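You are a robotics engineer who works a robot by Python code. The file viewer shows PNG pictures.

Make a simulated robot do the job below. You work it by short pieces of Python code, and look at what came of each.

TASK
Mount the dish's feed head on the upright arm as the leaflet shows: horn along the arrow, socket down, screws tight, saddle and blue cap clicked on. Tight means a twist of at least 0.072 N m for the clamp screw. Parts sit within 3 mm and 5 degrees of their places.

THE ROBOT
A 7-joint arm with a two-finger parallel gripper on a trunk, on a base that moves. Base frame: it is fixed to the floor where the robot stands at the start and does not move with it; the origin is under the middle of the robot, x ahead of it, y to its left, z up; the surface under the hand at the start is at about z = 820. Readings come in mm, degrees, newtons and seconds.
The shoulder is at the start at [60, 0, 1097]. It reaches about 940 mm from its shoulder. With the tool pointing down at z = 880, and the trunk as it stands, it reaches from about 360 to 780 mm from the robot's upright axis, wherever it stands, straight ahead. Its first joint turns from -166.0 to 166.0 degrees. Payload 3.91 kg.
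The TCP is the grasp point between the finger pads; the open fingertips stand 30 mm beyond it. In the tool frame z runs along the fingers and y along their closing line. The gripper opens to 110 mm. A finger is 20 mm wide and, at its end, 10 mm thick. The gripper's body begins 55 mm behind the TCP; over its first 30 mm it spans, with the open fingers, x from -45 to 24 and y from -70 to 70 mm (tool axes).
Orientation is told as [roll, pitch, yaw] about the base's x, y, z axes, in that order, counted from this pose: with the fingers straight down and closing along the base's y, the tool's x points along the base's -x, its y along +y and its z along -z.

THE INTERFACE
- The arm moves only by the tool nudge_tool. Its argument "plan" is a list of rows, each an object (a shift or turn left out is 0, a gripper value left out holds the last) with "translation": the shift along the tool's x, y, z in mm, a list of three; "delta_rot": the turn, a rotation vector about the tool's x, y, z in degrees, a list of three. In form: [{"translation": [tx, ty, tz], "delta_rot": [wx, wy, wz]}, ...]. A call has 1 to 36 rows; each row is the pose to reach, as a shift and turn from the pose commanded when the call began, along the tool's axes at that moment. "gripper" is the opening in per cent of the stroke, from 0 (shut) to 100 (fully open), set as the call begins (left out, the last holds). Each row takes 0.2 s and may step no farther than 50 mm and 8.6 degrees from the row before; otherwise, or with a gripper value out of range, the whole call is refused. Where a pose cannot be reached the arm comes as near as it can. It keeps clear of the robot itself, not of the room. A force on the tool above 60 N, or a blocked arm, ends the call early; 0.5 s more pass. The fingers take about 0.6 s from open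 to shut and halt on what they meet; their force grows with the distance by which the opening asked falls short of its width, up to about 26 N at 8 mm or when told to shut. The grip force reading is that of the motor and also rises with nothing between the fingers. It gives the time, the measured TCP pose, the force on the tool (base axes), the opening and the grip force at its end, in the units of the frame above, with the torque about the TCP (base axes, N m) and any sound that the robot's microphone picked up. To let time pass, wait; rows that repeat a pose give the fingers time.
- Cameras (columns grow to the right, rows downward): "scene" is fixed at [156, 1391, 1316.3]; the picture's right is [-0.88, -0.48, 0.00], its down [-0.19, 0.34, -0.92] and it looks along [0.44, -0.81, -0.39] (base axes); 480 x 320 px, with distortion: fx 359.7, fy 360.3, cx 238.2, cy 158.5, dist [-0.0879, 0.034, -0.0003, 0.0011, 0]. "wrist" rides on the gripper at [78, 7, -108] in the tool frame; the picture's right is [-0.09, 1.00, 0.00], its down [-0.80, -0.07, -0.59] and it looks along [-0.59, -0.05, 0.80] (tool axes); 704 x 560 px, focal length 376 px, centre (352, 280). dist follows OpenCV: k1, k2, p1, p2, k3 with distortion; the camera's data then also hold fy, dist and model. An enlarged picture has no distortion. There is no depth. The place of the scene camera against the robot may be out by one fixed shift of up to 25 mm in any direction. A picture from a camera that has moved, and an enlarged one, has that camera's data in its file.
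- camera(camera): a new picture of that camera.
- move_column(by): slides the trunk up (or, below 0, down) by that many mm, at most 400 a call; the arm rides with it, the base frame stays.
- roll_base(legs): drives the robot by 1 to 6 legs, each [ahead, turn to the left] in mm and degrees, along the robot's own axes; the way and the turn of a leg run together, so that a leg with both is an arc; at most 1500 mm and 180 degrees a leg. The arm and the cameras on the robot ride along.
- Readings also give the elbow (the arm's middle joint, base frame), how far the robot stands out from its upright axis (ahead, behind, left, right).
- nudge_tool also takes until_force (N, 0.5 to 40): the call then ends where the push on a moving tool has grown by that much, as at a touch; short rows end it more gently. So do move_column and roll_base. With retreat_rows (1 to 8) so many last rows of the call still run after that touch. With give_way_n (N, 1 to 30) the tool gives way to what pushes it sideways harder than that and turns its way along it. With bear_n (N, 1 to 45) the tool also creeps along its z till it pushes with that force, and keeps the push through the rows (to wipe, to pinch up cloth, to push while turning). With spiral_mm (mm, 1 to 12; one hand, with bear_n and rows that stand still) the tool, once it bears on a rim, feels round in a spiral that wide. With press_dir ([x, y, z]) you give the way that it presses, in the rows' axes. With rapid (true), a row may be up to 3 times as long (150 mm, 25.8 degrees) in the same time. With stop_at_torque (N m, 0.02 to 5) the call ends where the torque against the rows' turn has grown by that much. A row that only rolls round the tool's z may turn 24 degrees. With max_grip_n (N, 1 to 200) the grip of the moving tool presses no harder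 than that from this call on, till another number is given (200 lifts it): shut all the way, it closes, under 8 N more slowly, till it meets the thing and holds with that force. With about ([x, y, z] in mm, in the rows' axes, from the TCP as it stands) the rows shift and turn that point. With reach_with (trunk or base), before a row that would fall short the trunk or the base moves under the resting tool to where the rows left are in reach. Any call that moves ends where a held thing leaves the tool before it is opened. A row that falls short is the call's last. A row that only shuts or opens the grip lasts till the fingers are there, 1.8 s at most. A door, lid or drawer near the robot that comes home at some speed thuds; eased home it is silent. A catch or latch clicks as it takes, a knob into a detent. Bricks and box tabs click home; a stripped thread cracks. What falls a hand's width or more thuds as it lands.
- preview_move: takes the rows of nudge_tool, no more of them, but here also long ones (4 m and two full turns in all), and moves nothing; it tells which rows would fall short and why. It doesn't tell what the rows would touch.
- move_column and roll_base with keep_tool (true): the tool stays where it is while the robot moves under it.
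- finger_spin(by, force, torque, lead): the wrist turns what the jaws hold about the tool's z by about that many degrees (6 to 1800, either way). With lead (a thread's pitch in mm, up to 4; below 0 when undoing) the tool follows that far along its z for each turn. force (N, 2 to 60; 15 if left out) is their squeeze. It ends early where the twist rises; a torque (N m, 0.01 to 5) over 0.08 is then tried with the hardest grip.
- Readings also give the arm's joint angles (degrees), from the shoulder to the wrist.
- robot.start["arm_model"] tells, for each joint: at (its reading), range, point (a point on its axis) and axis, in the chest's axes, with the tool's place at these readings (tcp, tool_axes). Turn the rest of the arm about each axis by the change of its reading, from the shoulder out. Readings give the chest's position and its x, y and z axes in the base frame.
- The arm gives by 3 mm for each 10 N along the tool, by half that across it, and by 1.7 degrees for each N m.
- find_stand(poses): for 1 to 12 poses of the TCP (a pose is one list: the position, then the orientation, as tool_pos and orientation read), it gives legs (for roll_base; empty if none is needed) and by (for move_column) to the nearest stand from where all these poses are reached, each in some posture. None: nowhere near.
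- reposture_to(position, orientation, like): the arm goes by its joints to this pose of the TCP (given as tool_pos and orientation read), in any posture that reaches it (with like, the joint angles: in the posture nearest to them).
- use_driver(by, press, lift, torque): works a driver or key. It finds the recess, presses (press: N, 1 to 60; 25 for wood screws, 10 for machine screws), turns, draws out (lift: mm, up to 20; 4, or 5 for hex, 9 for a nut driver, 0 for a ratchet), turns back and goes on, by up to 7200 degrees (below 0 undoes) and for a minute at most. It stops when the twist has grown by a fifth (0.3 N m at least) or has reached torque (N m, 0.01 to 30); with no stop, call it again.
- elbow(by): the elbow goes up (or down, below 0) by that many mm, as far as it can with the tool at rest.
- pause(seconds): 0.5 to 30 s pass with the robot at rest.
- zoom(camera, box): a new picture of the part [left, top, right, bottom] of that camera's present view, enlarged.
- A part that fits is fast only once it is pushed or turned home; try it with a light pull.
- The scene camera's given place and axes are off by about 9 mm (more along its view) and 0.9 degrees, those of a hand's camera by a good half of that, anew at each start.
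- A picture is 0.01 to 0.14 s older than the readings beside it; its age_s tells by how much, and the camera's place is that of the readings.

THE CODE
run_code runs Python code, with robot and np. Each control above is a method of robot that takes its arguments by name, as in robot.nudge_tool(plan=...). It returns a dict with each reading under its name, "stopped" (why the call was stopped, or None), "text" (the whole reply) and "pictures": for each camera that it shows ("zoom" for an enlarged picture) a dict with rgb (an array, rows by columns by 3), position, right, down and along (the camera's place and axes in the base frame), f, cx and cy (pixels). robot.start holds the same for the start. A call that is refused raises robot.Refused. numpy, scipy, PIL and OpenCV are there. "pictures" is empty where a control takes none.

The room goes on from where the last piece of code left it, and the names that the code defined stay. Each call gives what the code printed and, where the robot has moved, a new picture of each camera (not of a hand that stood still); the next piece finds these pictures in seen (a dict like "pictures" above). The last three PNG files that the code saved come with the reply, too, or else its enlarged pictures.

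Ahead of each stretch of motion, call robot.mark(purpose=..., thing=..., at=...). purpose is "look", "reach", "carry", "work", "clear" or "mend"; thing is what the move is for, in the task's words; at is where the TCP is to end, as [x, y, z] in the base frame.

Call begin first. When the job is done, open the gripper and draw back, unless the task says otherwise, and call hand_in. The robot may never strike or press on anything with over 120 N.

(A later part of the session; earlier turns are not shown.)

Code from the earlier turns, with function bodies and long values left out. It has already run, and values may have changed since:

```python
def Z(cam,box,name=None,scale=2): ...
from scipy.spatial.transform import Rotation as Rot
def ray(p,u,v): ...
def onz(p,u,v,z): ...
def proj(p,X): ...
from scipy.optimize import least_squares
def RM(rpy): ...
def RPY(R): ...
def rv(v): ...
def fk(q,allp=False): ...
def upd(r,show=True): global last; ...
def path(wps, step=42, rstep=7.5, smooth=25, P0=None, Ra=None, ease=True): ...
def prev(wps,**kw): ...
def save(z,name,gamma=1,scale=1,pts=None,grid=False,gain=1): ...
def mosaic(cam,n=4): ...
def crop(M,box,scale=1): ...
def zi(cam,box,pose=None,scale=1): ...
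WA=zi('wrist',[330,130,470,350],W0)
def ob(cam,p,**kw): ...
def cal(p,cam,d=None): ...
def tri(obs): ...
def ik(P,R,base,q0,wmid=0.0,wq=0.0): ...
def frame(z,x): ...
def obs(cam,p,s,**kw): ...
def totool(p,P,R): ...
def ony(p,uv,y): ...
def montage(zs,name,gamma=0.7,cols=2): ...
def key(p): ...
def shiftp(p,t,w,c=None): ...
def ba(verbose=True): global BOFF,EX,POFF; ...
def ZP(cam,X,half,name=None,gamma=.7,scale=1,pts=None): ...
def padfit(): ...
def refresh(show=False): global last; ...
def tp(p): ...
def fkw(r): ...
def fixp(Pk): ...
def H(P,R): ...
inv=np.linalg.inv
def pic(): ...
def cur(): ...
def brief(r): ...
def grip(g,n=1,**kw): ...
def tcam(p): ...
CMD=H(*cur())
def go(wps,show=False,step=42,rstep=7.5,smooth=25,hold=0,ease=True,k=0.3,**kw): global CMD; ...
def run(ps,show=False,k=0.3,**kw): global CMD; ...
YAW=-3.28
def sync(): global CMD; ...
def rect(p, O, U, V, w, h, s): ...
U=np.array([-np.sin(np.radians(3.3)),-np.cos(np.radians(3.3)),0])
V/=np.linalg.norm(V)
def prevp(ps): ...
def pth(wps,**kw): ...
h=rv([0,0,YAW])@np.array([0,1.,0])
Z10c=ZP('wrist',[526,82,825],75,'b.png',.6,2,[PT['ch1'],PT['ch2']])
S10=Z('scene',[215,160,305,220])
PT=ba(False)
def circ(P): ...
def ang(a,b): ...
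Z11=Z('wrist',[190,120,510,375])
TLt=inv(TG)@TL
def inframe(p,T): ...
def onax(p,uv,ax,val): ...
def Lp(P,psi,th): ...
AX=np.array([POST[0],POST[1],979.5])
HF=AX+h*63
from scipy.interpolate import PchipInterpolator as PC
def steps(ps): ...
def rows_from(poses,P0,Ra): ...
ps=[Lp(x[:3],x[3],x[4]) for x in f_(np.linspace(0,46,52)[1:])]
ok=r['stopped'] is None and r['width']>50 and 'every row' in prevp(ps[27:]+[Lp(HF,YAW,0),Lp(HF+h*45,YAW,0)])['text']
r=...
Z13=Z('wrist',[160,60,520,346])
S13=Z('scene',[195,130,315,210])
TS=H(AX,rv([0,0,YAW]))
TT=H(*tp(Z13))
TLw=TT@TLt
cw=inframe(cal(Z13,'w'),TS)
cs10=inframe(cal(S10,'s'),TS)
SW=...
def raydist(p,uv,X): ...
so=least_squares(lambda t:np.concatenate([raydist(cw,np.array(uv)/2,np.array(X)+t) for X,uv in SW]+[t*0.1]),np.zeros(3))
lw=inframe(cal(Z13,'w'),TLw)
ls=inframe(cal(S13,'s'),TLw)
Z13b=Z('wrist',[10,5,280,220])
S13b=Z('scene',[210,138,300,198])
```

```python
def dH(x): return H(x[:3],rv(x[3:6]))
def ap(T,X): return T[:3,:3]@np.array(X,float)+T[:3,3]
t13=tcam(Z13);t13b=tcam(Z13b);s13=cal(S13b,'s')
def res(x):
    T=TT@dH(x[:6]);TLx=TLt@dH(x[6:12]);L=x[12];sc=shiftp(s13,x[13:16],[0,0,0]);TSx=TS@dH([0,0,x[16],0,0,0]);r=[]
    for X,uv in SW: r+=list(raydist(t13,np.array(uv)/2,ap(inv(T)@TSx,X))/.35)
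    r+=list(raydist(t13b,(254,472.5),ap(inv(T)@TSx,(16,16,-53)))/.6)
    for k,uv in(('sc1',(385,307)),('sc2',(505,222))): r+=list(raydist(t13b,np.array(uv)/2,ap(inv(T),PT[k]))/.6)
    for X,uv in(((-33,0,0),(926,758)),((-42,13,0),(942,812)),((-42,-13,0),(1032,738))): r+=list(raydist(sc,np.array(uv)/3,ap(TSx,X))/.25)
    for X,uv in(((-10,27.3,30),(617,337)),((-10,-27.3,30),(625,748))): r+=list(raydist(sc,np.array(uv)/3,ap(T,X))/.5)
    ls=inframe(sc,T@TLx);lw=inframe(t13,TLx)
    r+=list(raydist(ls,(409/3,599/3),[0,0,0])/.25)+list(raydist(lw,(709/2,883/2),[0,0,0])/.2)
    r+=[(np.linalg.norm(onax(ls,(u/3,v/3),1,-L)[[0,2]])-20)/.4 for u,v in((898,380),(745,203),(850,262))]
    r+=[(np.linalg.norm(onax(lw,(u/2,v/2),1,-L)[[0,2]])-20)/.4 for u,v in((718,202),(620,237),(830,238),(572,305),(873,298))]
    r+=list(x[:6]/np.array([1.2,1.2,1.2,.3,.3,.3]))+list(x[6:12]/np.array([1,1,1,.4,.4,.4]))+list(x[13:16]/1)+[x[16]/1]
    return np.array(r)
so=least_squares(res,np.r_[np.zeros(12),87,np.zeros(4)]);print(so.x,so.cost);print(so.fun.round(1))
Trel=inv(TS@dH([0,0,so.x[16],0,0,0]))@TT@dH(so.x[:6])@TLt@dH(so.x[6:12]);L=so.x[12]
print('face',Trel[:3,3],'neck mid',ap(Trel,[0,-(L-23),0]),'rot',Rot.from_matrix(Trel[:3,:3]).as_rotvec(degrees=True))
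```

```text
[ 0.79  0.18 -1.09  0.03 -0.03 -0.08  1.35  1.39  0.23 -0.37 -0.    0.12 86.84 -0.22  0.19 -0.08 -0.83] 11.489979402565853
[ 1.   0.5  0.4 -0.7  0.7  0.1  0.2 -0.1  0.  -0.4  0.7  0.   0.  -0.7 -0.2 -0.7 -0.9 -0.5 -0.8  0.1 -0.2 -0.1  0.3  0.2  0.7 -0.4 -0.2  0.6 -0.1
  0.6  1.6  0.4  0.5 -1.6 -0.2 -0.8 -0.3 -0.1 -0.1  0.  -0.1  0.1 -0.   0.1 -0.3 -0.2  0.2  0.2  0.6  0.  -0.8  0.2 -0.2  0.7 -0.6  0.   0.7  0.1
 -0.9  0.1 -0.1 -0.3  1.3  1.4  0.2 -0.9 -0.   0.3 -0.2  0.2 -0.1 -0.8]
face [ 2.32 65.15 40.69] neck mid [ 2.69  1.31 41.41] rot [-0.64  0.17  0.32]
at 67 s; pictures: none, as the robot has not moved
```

```python
sync()
def shiftcmd(d,w=(0,0,0),c=None,frameR=None):
    F=TS[:3,:3] if frameR is None else frameR
    P,R=CMD[:3,3].copy(),CMD[:3,:3].copy();Q=rv(F@np.array(w,float));c=P if c is None else c
    return c+Q@(P-c)+F@np.array(d,float),Q@R
nm=AX+[0,0,41]
r=go([shiftcmd([-2.3,-.7,-15],[.5,0,-.2],nm),shiftcmd([-2.3,-.7,-31],[.5,0,-.2],nm)],step=9,smooth=0,hold=1)
Z14=Z('wrist',[160,60,520,346]);save(Z14,'a.png',.6,2)
S14=Z('scene',[210,158,300,218]);save(S14,'b.png',.8,3)
TT14=H(*tp(Z14));Tr=inv(TS@dH([0,0,so.x[16],0,0,0]))@TT14@dH(so.x[:6])@TLt@dH(so.x[6:12]);print('neck mid',ap(Tr,[0,-(L-23),0]),'rot',Rot.from_matrix(Tr[:3,:3]).as_rotvec(degrees=True))
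```

```text
t 68.6 pos [478.67 839.42 989.14] ori [ 89.52  -0.32 166.47] F [0.7, -0.6, -1.9] T [0.08, 0.01, -0.01] w 53.1 g 26.6 stop None {}
  q [-50.5, 62.7, -3.4, 95.6, -30.8, 106.9, -103.9] elbow [404.6, 929.5, 1303.0] chest z 1162.1
neck mid [ 0.98  1.09 10.62] rot [ 0.06  0.13 -0.06]
at 69 s; pictures: scene, wrist, a.png, b.png
```

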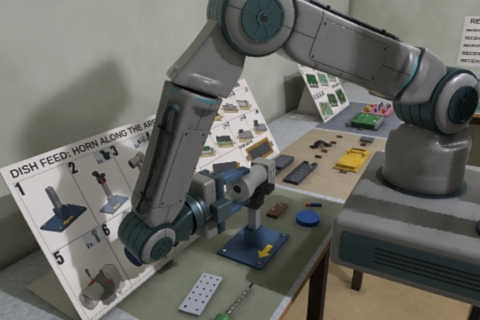

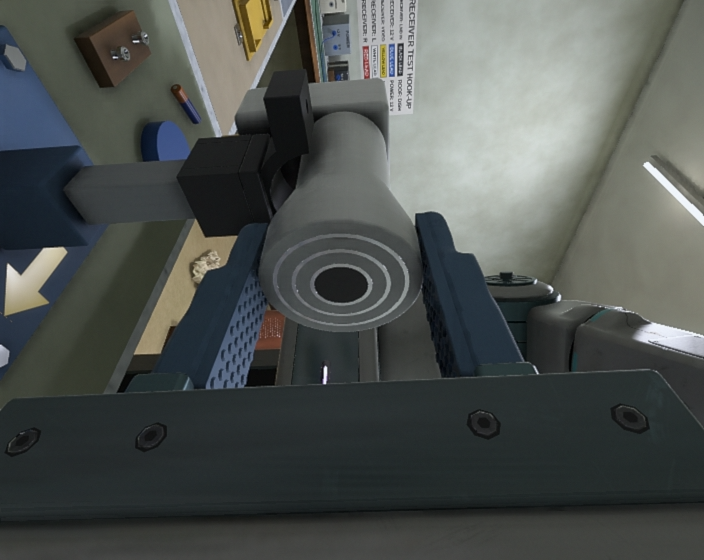

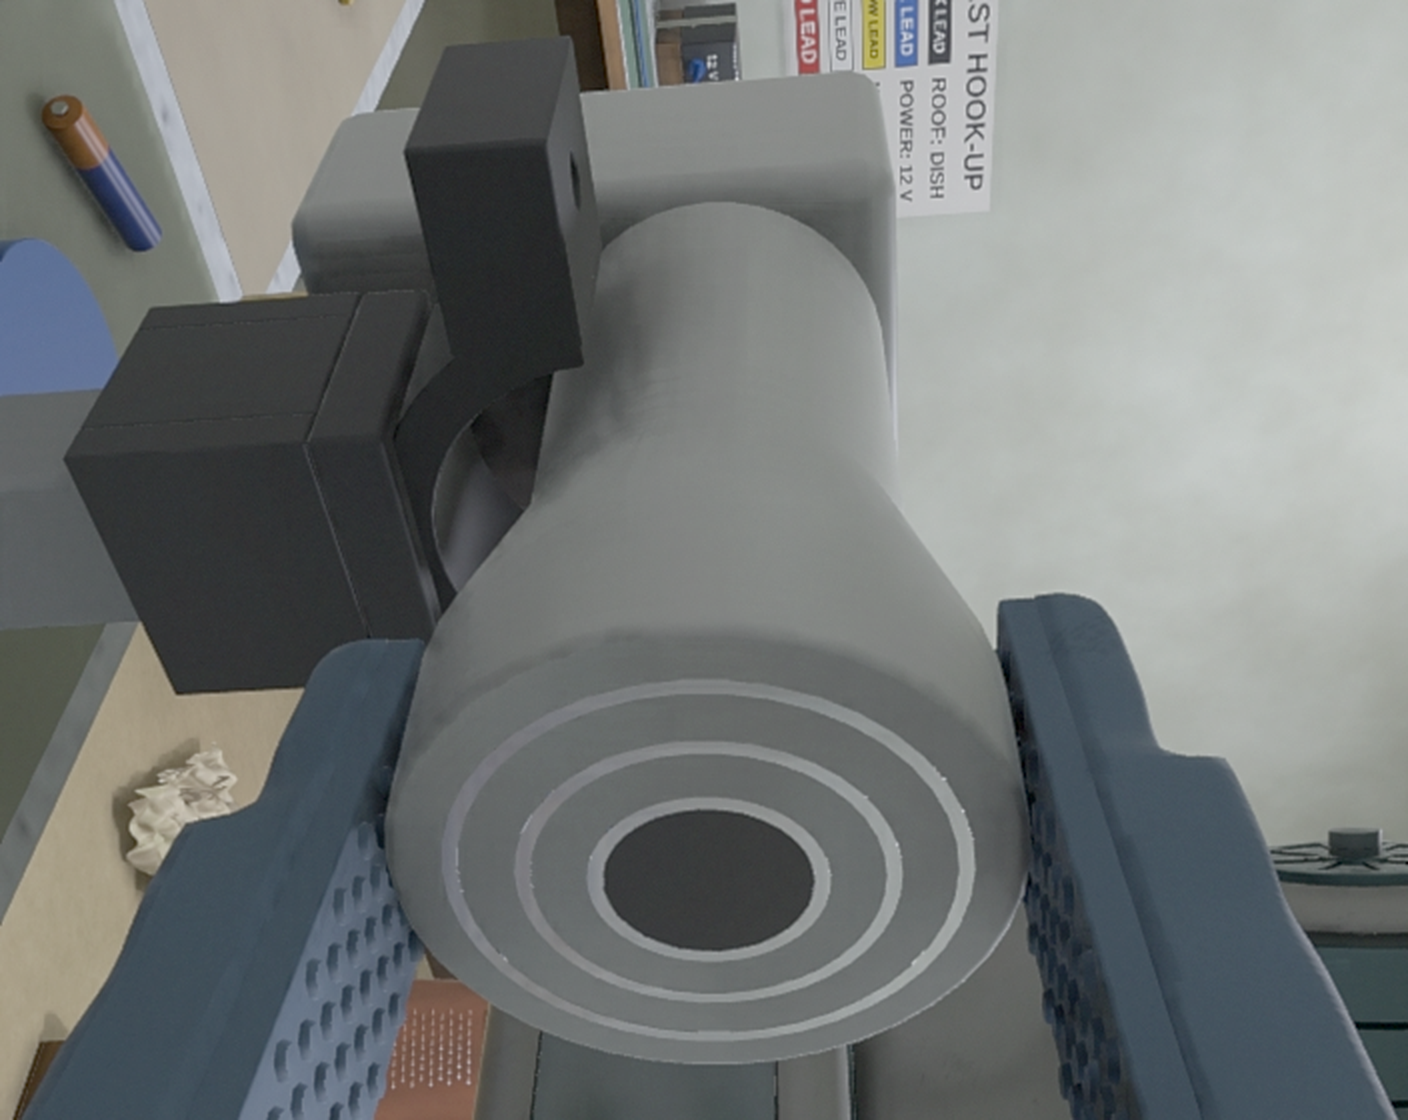

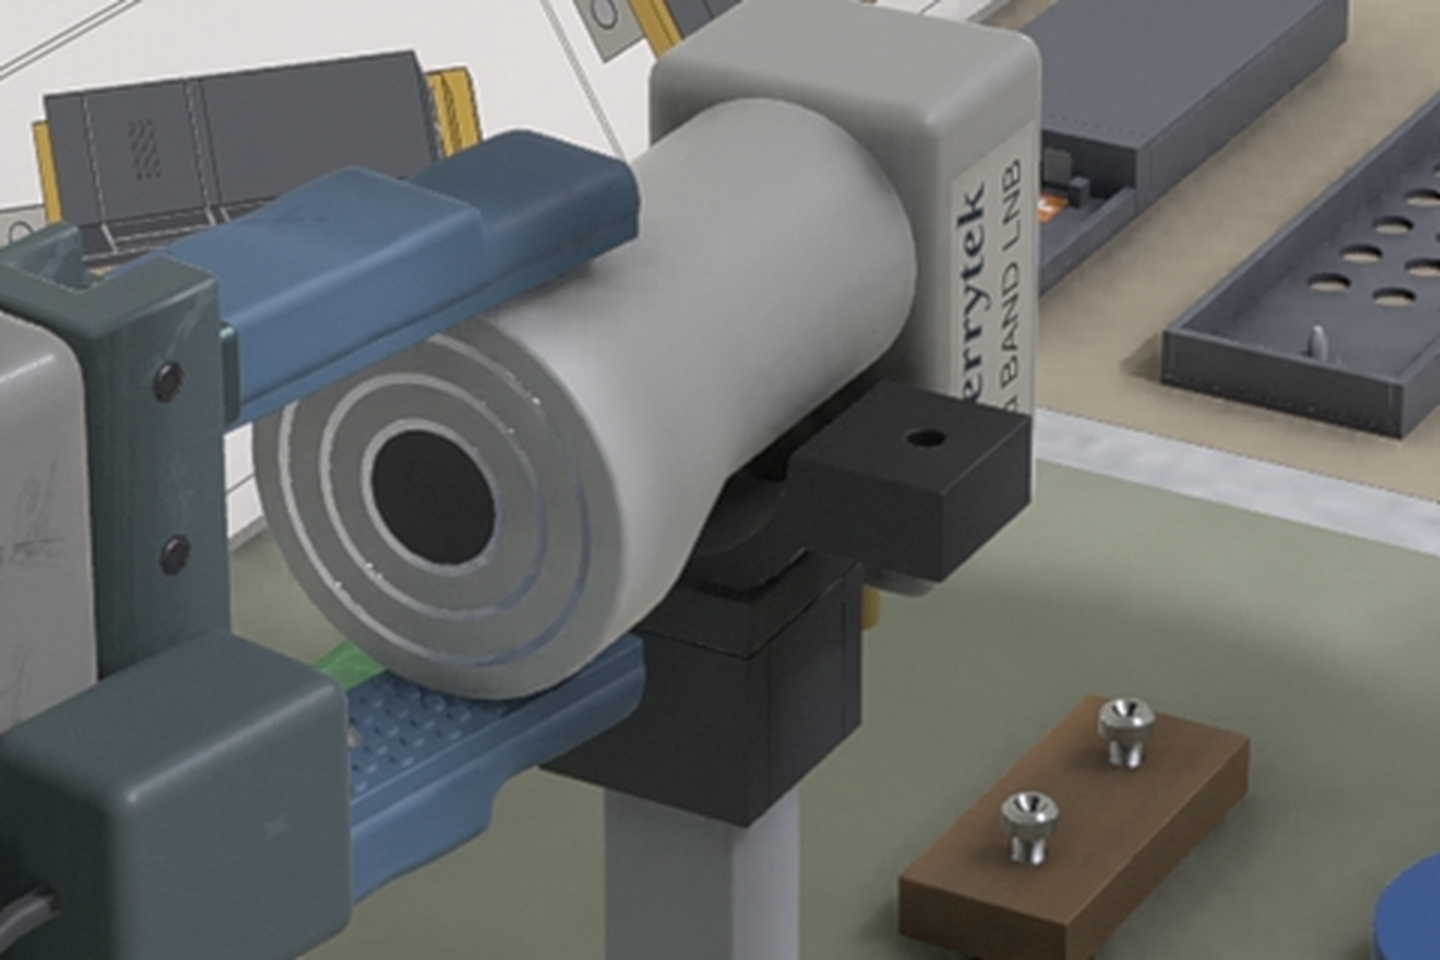

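```python
sync()
r=go([shiftcmd([-.7,-.7,-4]),shiftcmd([-.7,-.7,-14])],step=2,smooth=0,until_force=3)
Z15=Z('wrist',[160,30,520,316]);save(Z15,'a.png',.6,2)
S15=Z('scene',[210,158,300,218]);save(S15,'b.png',.8,3)
TT14=H(*tp(Z15));Tr=inv(TS@dH([0,0,so.x[16],0,0,0]))@TT14@dH(so.x[:6])@TLt@dH(so.x[6:12]);print('neck mid',ap(Tr,[0,-(L-23),0]),'rot',Rot.from_matrix(Tr[:3,:3]).as_rotvec(degrees=True))
```

```text
t 70.7 pos [477.75 839.72 979.58] ori [ 89.64  -0.34 166.46] F [0.0, -0.6, 1.2] T [-0.05, 0.04, 0.03] w 53.1 g 26.0 stop stopped in row 8: the force on the tool changed by as much as was asked; the commanded pose now lies on the row's line, as far along as the tool got {'stopped in row 8': "the force on the tool changed by as much as was asked; the commanded pose now lies on the row's line, as far along as the tool got"}
  q [-50.4, 64.2, -3.2, 94.7, -30.8, 106.6, -103.5] elbow [405.2, 932.2, 1294.1] chest z 1162.1
neck mid [0.04 1.34 1.19] rot [-0.05  0.17 -0.07]
at 71 s; pictures: scene, wrist, a.png, b.png
```

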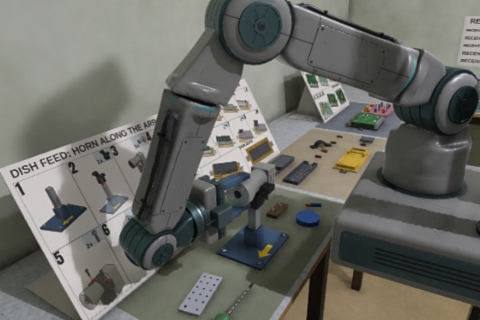

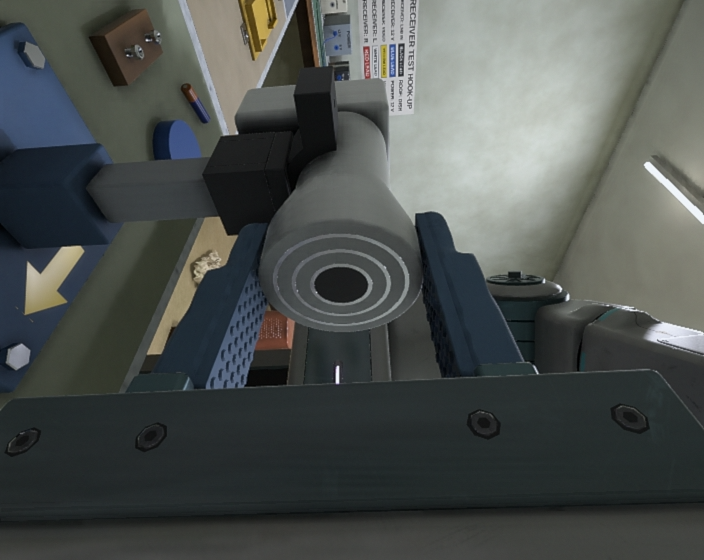

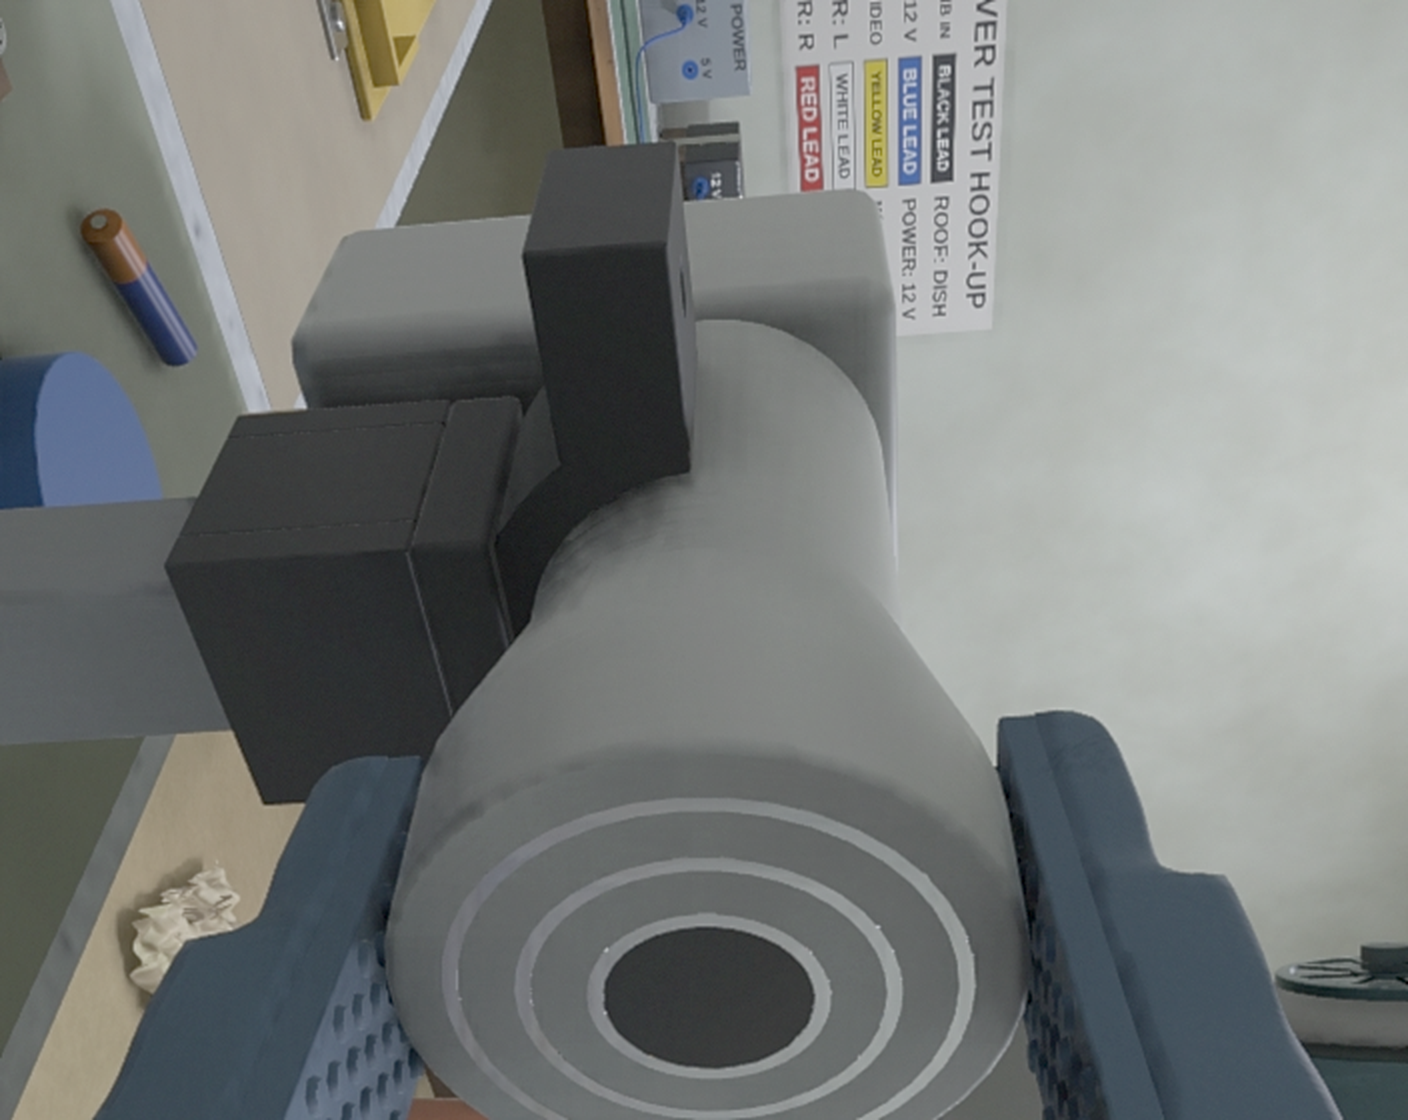

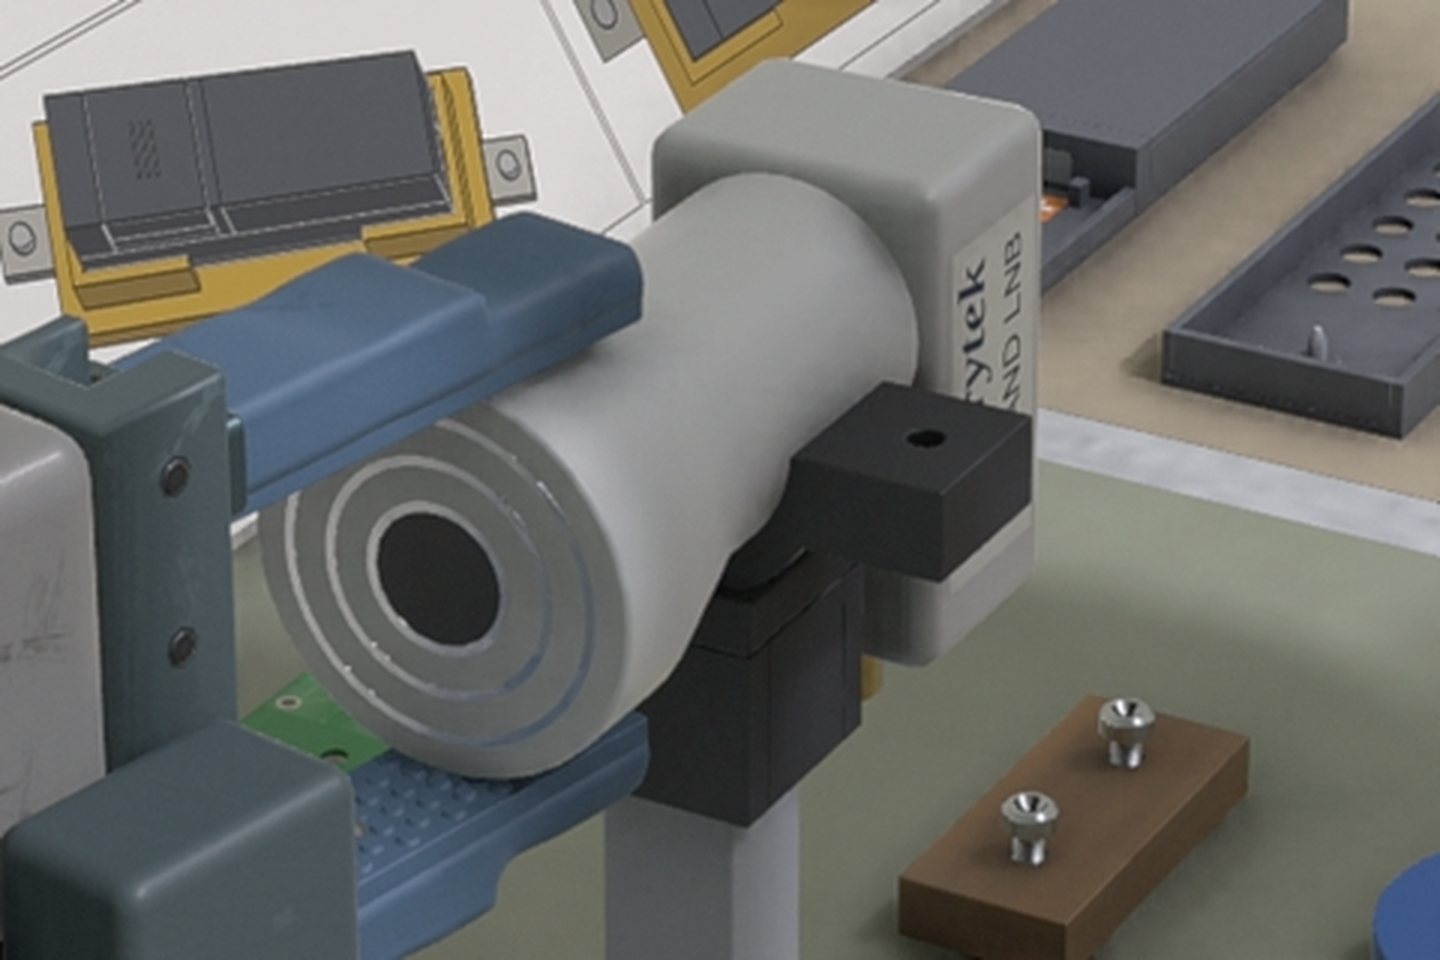

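```python
TS2=TS@dH([0,0,so.x[16],0,0,0]);SSH=so.x[13:16].copy()
def sS(p): return inframe(shiftp(cal(p,'s'),SSH,[0,0,0]),TS2)
c=sS(S15);print(proj(c,[-33,0,0])*3,(926,438));print('horn',onax(c,(438/3,580/3),0,0),onax(c,(438/3,580/3),2,1.0))
for y in(-21,-22,-23,-24): print(y,circ([onax(c,(u/3,v/3),1,y)[[0,2]] for u,v in((918,345),(765,173),(870,232),(820,188),(903,285))]),[np.linalg.norm(onax(c,(u/3,v/3),1,y)[[0,2]]-[0,1]).round(2) for u,v in((918,345),(765,173),(870,232))])
t15=tcam(Z15);SW=[((42,13,0),(667,244)),((42,-13,0),(677,142)),((33,0,0),(685,293)),((20.3,13,0),(690,471)),((16,16,-53),(165,567)),((-16,16,-53),(263,804)),((16,-16,-53),(240,415))]
s2=least_squares(lambda x:np.concatenate([raydist(t15,np.array(uv)/2,ap(inv(TT14@dH(x))@TS2,X))/.3 for X,uv in SW]+[(x-so.x[:6])/np.array([1,1,1,.15,.15,.15])]),so.x[:6]);print(s2.x,s2.cost)
cw=inframe(t15,inv(TT14@dH(s2.x))@TS2);print('horn',onax(cw,(709/2,1000/2),0,0),'junction',onax(cw,(718/2,319/2),0,20),'back',onax(cw,(750/2,197/2),0,21.5))
```

```text
[924.27 438.47] (926, 438)
horn [ 0.  64.3  0.7] [-0.31 64.79  1.  ]
-21 (array([-0.31,  0.95]), np.float64(20.80090962380454), np.float64(0.18830053955001166)) [np.float64(21.23), np.float64(20.58), np.float64(20.83)]
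-22 (array([0.24, 0.42]), np.float64(20.83516670297539), np.float64(0.18861065226179793)) [np.float64(20.7), np.float64(20.13), np.float64(20.1)]
-23 (array([ 0.78, -0.12]), np.float64(20.869423782146015), np.float64(0.1889207649735775)) [np.float64(20.19), np.float64(19.71), np.float64(19.37)]
-24 (array([ 1.33, -0.65]), np.float64(20.9036808613168), np.float64(0.18923087768538221)) [np.float64(19.7), np.float64(19.3), np.float64(18.64)]
[ 0.98  0.15  0.19 -0.02 -0.02 -0.25] 8.337543178228792
horn [ 0.   63.85  1.03] junction [ 20.   -23.06   2.21] back [ 21.5  -55.57   5.99]
at 71 s; pictures: none, as the robot has not moved
```

```python
robot.mark(purpose='clear',thing='feed head',at=[482,885,1000])
r=grip(68)
S16=Z('scene',[210,158,300,218]);save(S16,'b.png',.8,3)
```

```text
t 71.2 pos [476.46 839.51 979.71] ori [ 89.69  -0.29 166.46] F [-0.5, 0.3, 0.6] T [0.02, -0.01, 0.01] w 74.4 g 0.0 stop None {'mean force': [-0.13, 0.2, 0.34]}
at 71 s; pictures: scene, wrist, b.png
```

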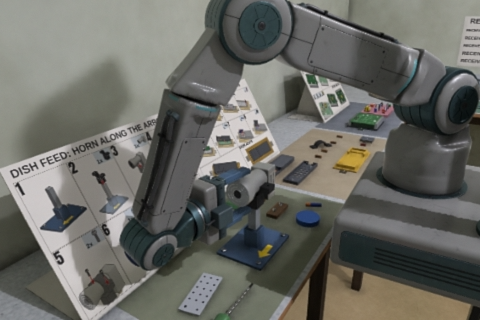

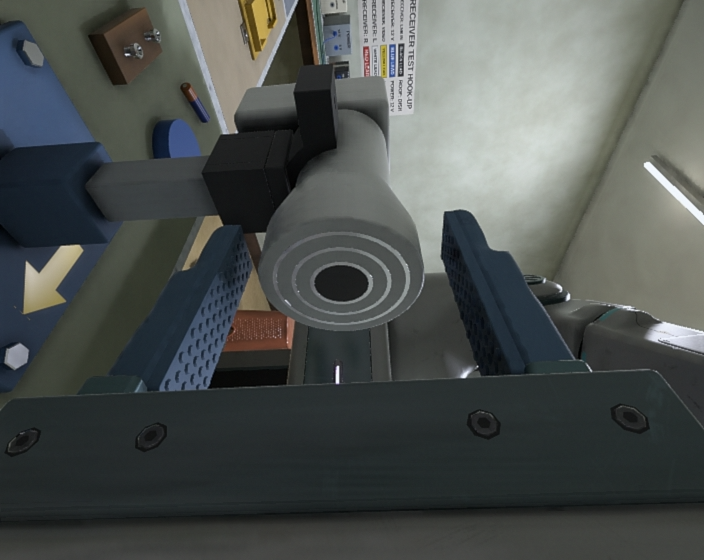

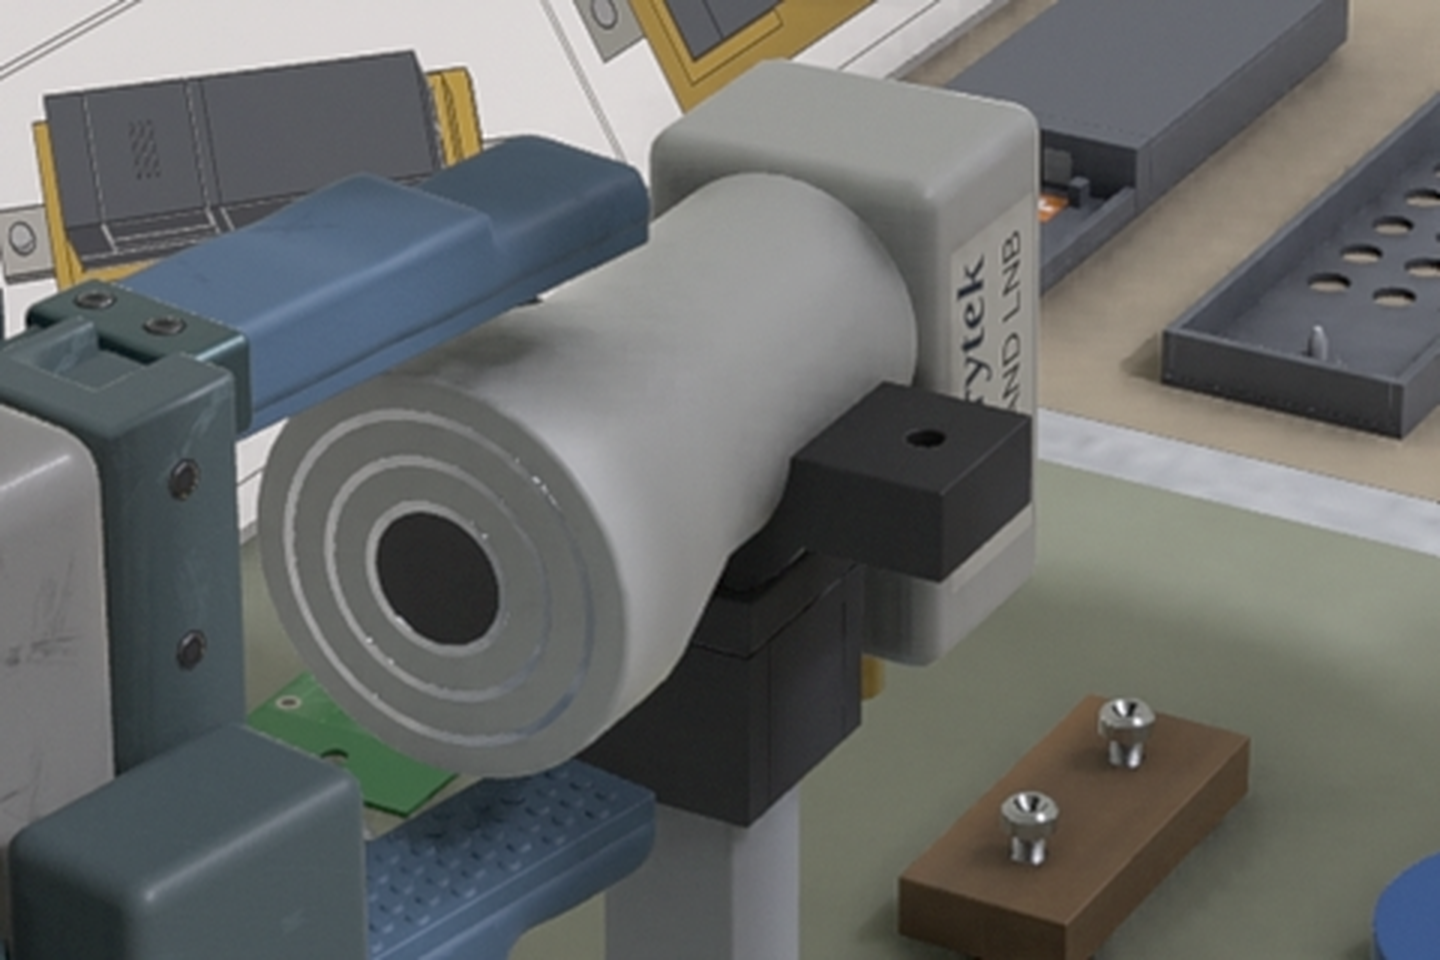

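```python
CC=(PT['ch1']+PT['ch2'])/2;cd=PT['ch2']-PT['ch1'];cd[2]=0;cd/=np.linalg.norm(cd);cn=np.array([-cd[1],cd[0],0]);print(CC,ang(PT['ch1'],PT['ch2']))
TC=H([CC[0],CC[1],0],np.array([cd,cn,[0,0,1]]).T)
c=inframe(cal(WA,'w'),TC);print([onz(c,*uv,825.7) for uv in((256,79),(351,158))]);print(np.array([onz(c,*uv,830) for uv in((181,40),(196,40),(182,86),(198,86))]))
c=inframe(cal(Z11,'w'),TC);print(np.array([onz(c,u/2,v/2,830) for u,v in((98,1010),(195,1000),(212,1020),(113,1033))]),onz(c,103,484,820))
c=inframe(cal(Z10c,'w'),TC);A=[onz(c,u/2,v/2,825.7) for u,v in((763,270),(595,845),(621,106),(952,253),(435,856),(579,285),(896,419))];print(np.array(A));print(onax(c,(647/2,65/2),0,A[2][0]),onax(c,(973/2,211/2),0,A[3][0]))
```

```text
[524.03  82.77 825.73] 45.73298026305873
[array([-33.03,  -1.14, 825.7 ]), array([ 33.25,  -0.97, 825.7 ])]
[[-74.68  -8.9  830.  ]
 [-69.06  -4.21 830.  ]
 [-60.27 -26.55 830.  ]
 [-54.1  -21.4  830.  ]]
[[-130.26  -59.81  830.  ]
 [-116.65  -77.14  830.  ]
 [-122.7   -82.52  830.  ]
 [-138.01  -64.86  830.  ]] [-119.26  -78.16  820.  ]
[[ 31.59   0.11 825.7 ]
 [-34.7    0.16 825.7 ]
 [ 40.38  12.96 825.7 ]
 [ 40.36 -12.76 825.7 ]
 [-43.14  12.86 825.7 ]
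 [ 23.13  12.77 825.7 ]
 [ 23.17 -12.71 825.7 ]]
[ 40.38  12.9  818.98] [ 40.36 -12.91 818.92]
at 71 s; pictures: none, as the robot has not moved
```

```python
RB0=np.array([[1,0,0],[0,0,1],[0,-1,0.]]).T
def RT(psi,th): return rv([0,0,psi])@rv([th,0,0])@RB0
def spl(tk,XK,n):
    f=PC(tk,np.array(XK,float));return [(x[:3],RT(x[3],x[4])) for x in f(np.linspace(tk[0],tk[-1],n+1)[1:])]
sync();P,R=cur()
ps=spl([0,4,8,16,24,33,39],[[*P,346.5,0],[*(P+h*42+[3,0,3]),346,0],[490,872,1040,336,14],[510,760,1110,292,55],[530,540,1100,240,82],[527,215,990,168,90],[523,81.5,890,135.7,90]],39);print(steps(ps))
r=prevp(ps[::2]+[(np.array([523,81.5,850]),RT(135.7,90))])
if 'every row' in r['text']:
    r=run(ps[:4],k=0)
    robot.mark(purpose='reach',thing='clamp',at=[523,82,851])
    r=run(ps[4:]+[ps[-1]],gripper=87)
    Z17=ZP('wrist',[523,82,830],140,'a.png',.6,2,[PT['ch1'],PT['ch2']])
    S17=Z('scene',[210,158,300,218]);save(S17,'b.png',.8,2)
```

```text
(np.float64(42.031275346535516), np.float64(8.684390439004284))
21 every row is in reach
t 72.5 pos [483.24 881.16 984.3 ] ori [ 90.06  -0.07 165.84] F [-0.5, -0.9, 0.1] T [-0.02, 0.02, -0.01] w 74.4 g 0.0 stop None {}
  q [-53.3, 66.7, -4.2, 86.7, -28.4, 112.1, -105.8] elbow [394.6, 946.8, 1278.8] chest z 1162.9
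Traceback (most recent call last):
  File "code59", line 11, in <module>
    r=run(ps[4:]+[ps[-1]],gripper=87)
  File "code34", line 14, in run
    r=upd(robot.nudge_tool(plan=rows,**kw),show)
          ~~~~~~~~~~~~~~~~^^^^^^^^^^^^^^^^
Refused: row 24 steps farther than a row can; nothing moved
at 72 s; pictures: scene, wrist
```

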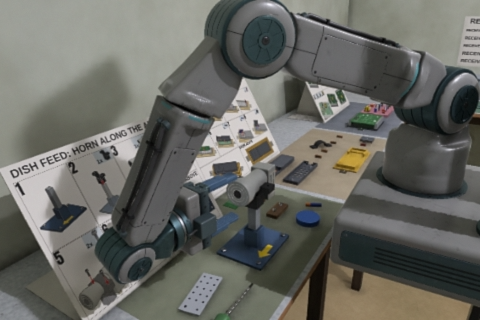

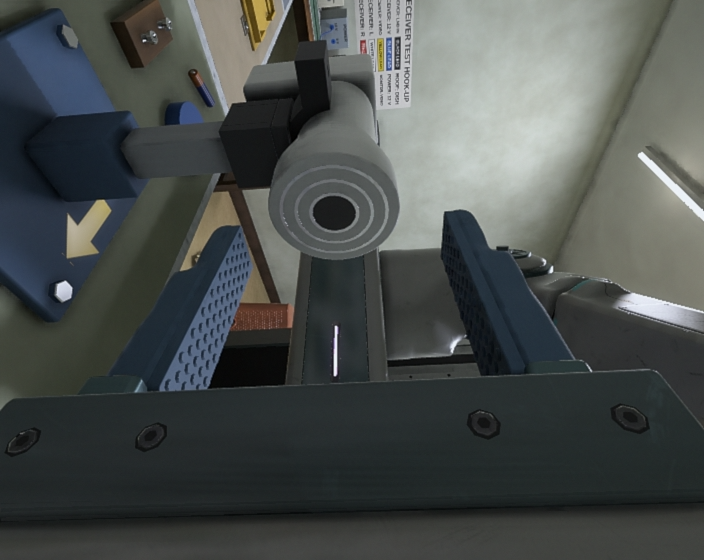

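```python
import itertools
def boxpts(xs,ys,zs,n=4): return np.array(list(itertools.product(np.linspace(*xs,n),np.linspace(*ys,n),np.linspace(*zs,n))))
def handpts(w):
    return np.vstack([boxpts((-10,10),(w/2,w/2+10),(0,30)),boxpts((-10,10),(-w/2,-w/2-10),(0,30)),boxpts((-10,10),(w/2,w/2+15),(-55,0)),boxpts((-10,10),(-w/2,-w/2-15),(-55,0)),boxpts((-25,25),(-56,56),(-102,-55),6),boxpts((-48,-25),(-50,0),(-95,-57)),boxpts((68,102),(-6,24),(-141,-107)),boxpts((-37,37),(-37,37),(-242,-102),5)])
def sdbox(X,lo,hi):
    d=np.maximum(np.array(lo)-X,X-np.array(hi));return np.linalg.norm(np.maximum(d,0),axis=1)+np.minimum(d.max(1),0)
def sdwork(Xw):
    X=(Xw-TS2[:3,3])@TS2[:3,:3]
    return np.min([sdbox(X,(-22,-58,-66),(22,-23,26)),sdbox(X,(-27,23,-27),(27,65,28)),sdbox(X,(-21,-23,-20),(21,23,21)),sdbox(X,(-42,-13,-14),(42,13,0)),sdbox(X,(-18,-18,-160),(18,18,0))],axis=0)
def sdleaf(Xw):
    n=np.cross(U,V);A=np.array([U,V,n]).T
    return np.minimum(sdbox((Xw-PT['dishTL'])@A,(0,0,-4),(420,300,4)),sdbox((Xw-PT['remTL'])@A,(0,0,-4),(420,300,4)))
def clear(ps,w,extra=None):
    hp=handpts(w) if extra is None else np.vstack([handpts(w),extra])
    a=np.array([[sdwork(p+hp@R.T).min(),sdleaf(p+hp@R.T).min(),(p+hp@R.T)[:,2].min()-820] for p,R in ps]);print('clearance work/leaflet/table',a.min(0),a.argmin(0));return a
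P=CMD[:3,3].copy()
ps=spl([0,4,12,20,30,36],[[*P,346,0],[492,874,1055,334,14],[510,765,1125,288,55],[530,540,1100,234,82],[527,200,985,163,90],[523,81.5,890,135.7,90]],36);print(steps(ps))
a=clear(ps,96)
r=prevp(ps)
if 'every row' in r['text'] and a[:,:2].min()>8 and steps(ps)[1]<8.55:
    r=run(ps,gripper=87)
    Z17=ZP('wrist',[523,82,830],140,'a.png',.6,2,[PT['ch1'],PT['ch2']])
    S17=Z('scene',[210,158,300,218]);save(S17,'b.png',.8,2)
```

```text
(np.float64(39.33970033300661), np.float64(8.39990938813249))
clearance work/leaflet/table [14.05 78.69 40.  ] [ 0  0 35]
36 every row is in reach
t 80.2 pos [522.42  80.89 887.15] ori [  0.11   0.03 -44.37] F [-0.6, -0.4, -0.4] T [0.04, -0.03, 0.01] w 95.3 g 0.1 stop None {}
  q [39.7, 76.9, -42.6, 52.8, 47.1, 64.3, -34.1] elbow [429.6, 398.2, 1220.3] chest z 1160.1
at 80 s; pictures: scene, wrist, a.png, b.png
```

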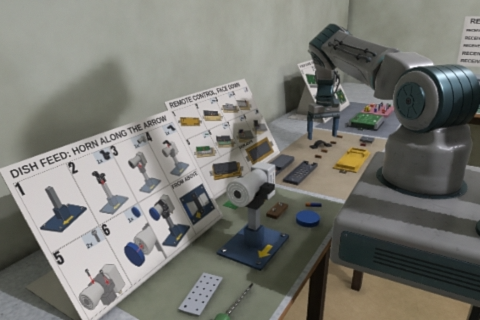

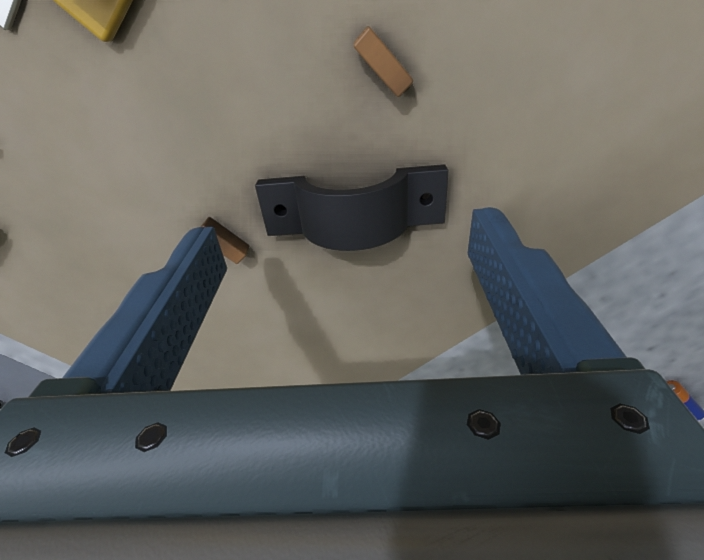

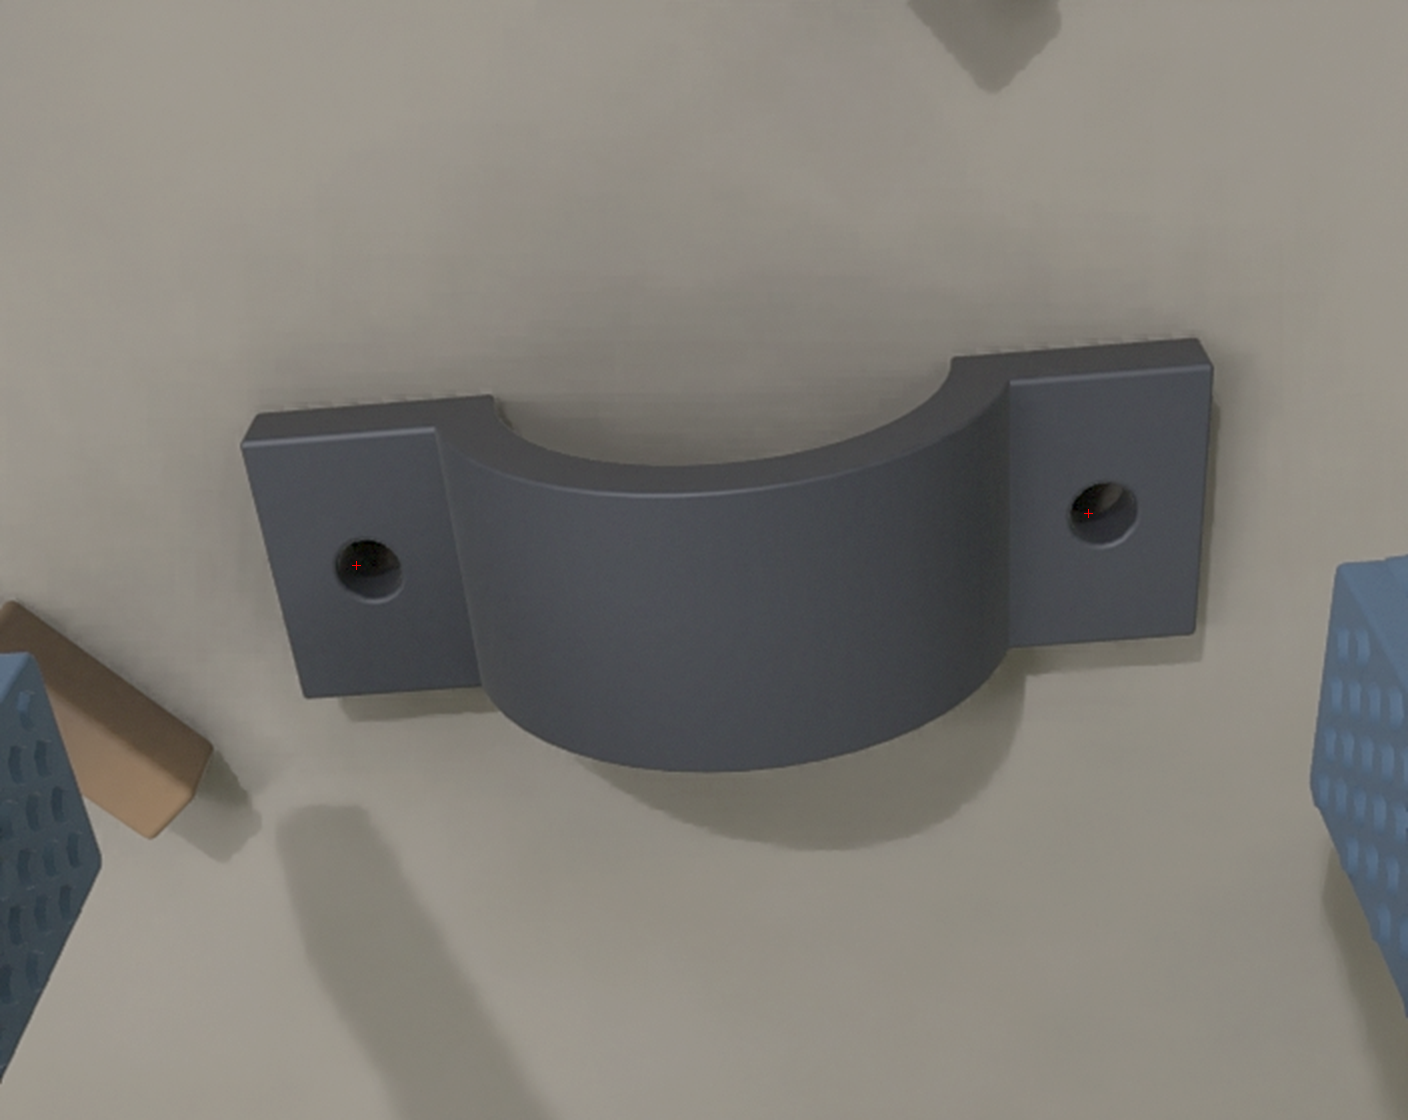

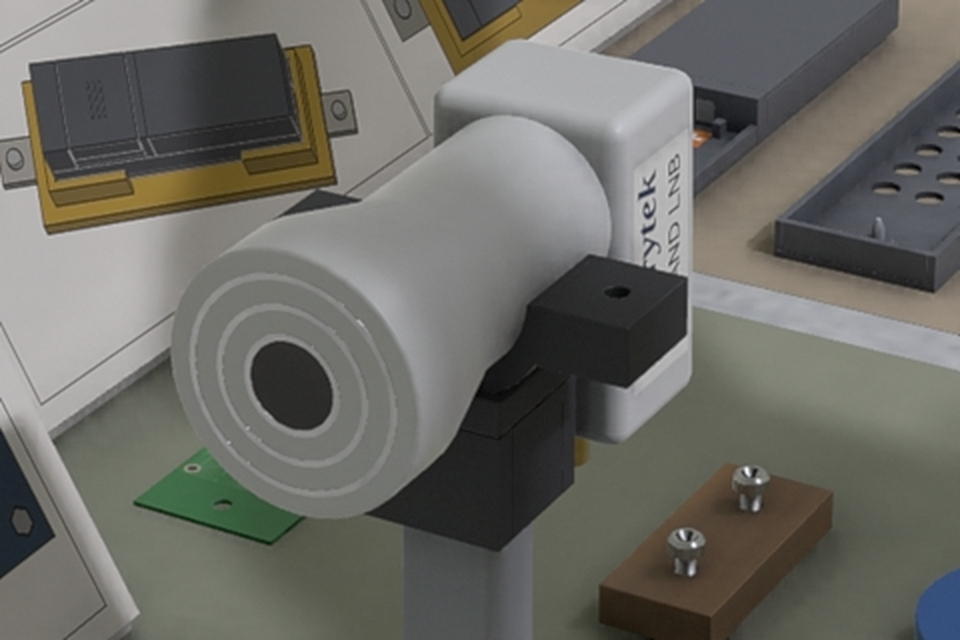

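```python
c=cal(Z17,'w')
for z in(825,826,827):
    a,b=onz(c,369/2,571/2,z),onz(c,1103/2,514/2,z);print(z,(a+b)/2,np.linalg.norm(a-b),ang(a,b),np.linalg.norm(onz(c,241/2,444/2,z)-onz(c,1214/2,366/2,z)))
a,b=onz(c,369/2,571/2,826),onz(c,1103/2,514/2,826);CC=(a+b)/2
ci=inframe(c,TC);A=onz(ci,330/2,437/2,826);print(onax(ci,(340/2,407/2),1,A[1]))
sync();Rc=RT(ang(a,b)+90,90)
r=go([([CC[0],CC[1],865],Rc),([CC[0],CC[1],851.5],Rc)],step=8,smooth=4,until_force=2.5)
Z18=ZP('wrist',[523,82,830],160,'a.png',.6,2)
```

```text
825 [525.33  83.08 825.  ] 66.86043833342809 46.05083869704515 84.6403528107199
826 [525.01  83.44 826.  ] 66.43706511749268 46.050838697045165 84.1043937404447
827 [524.7  83.8 827. ] 66.01369190155728 46.05083869704519 83.56843467016944
[-33.24  12.5  819.11]
t 82.2 pos [527.    84.37 853.62] ori [  0.1   -0.1  -43.85] F [-0.2, 0.6, -0.2] T [-0.04, -0.04, -0.02] w 95.3 g 0.0 stop None {}
  q [40.0, 80.0, -41.1, 51.4, 47.4, 61.9, -33.9] elbow [430.8, 390.8, 1200.6] chest z 1160.1
at 82 s; pictures: scene, wrist, a.png
```

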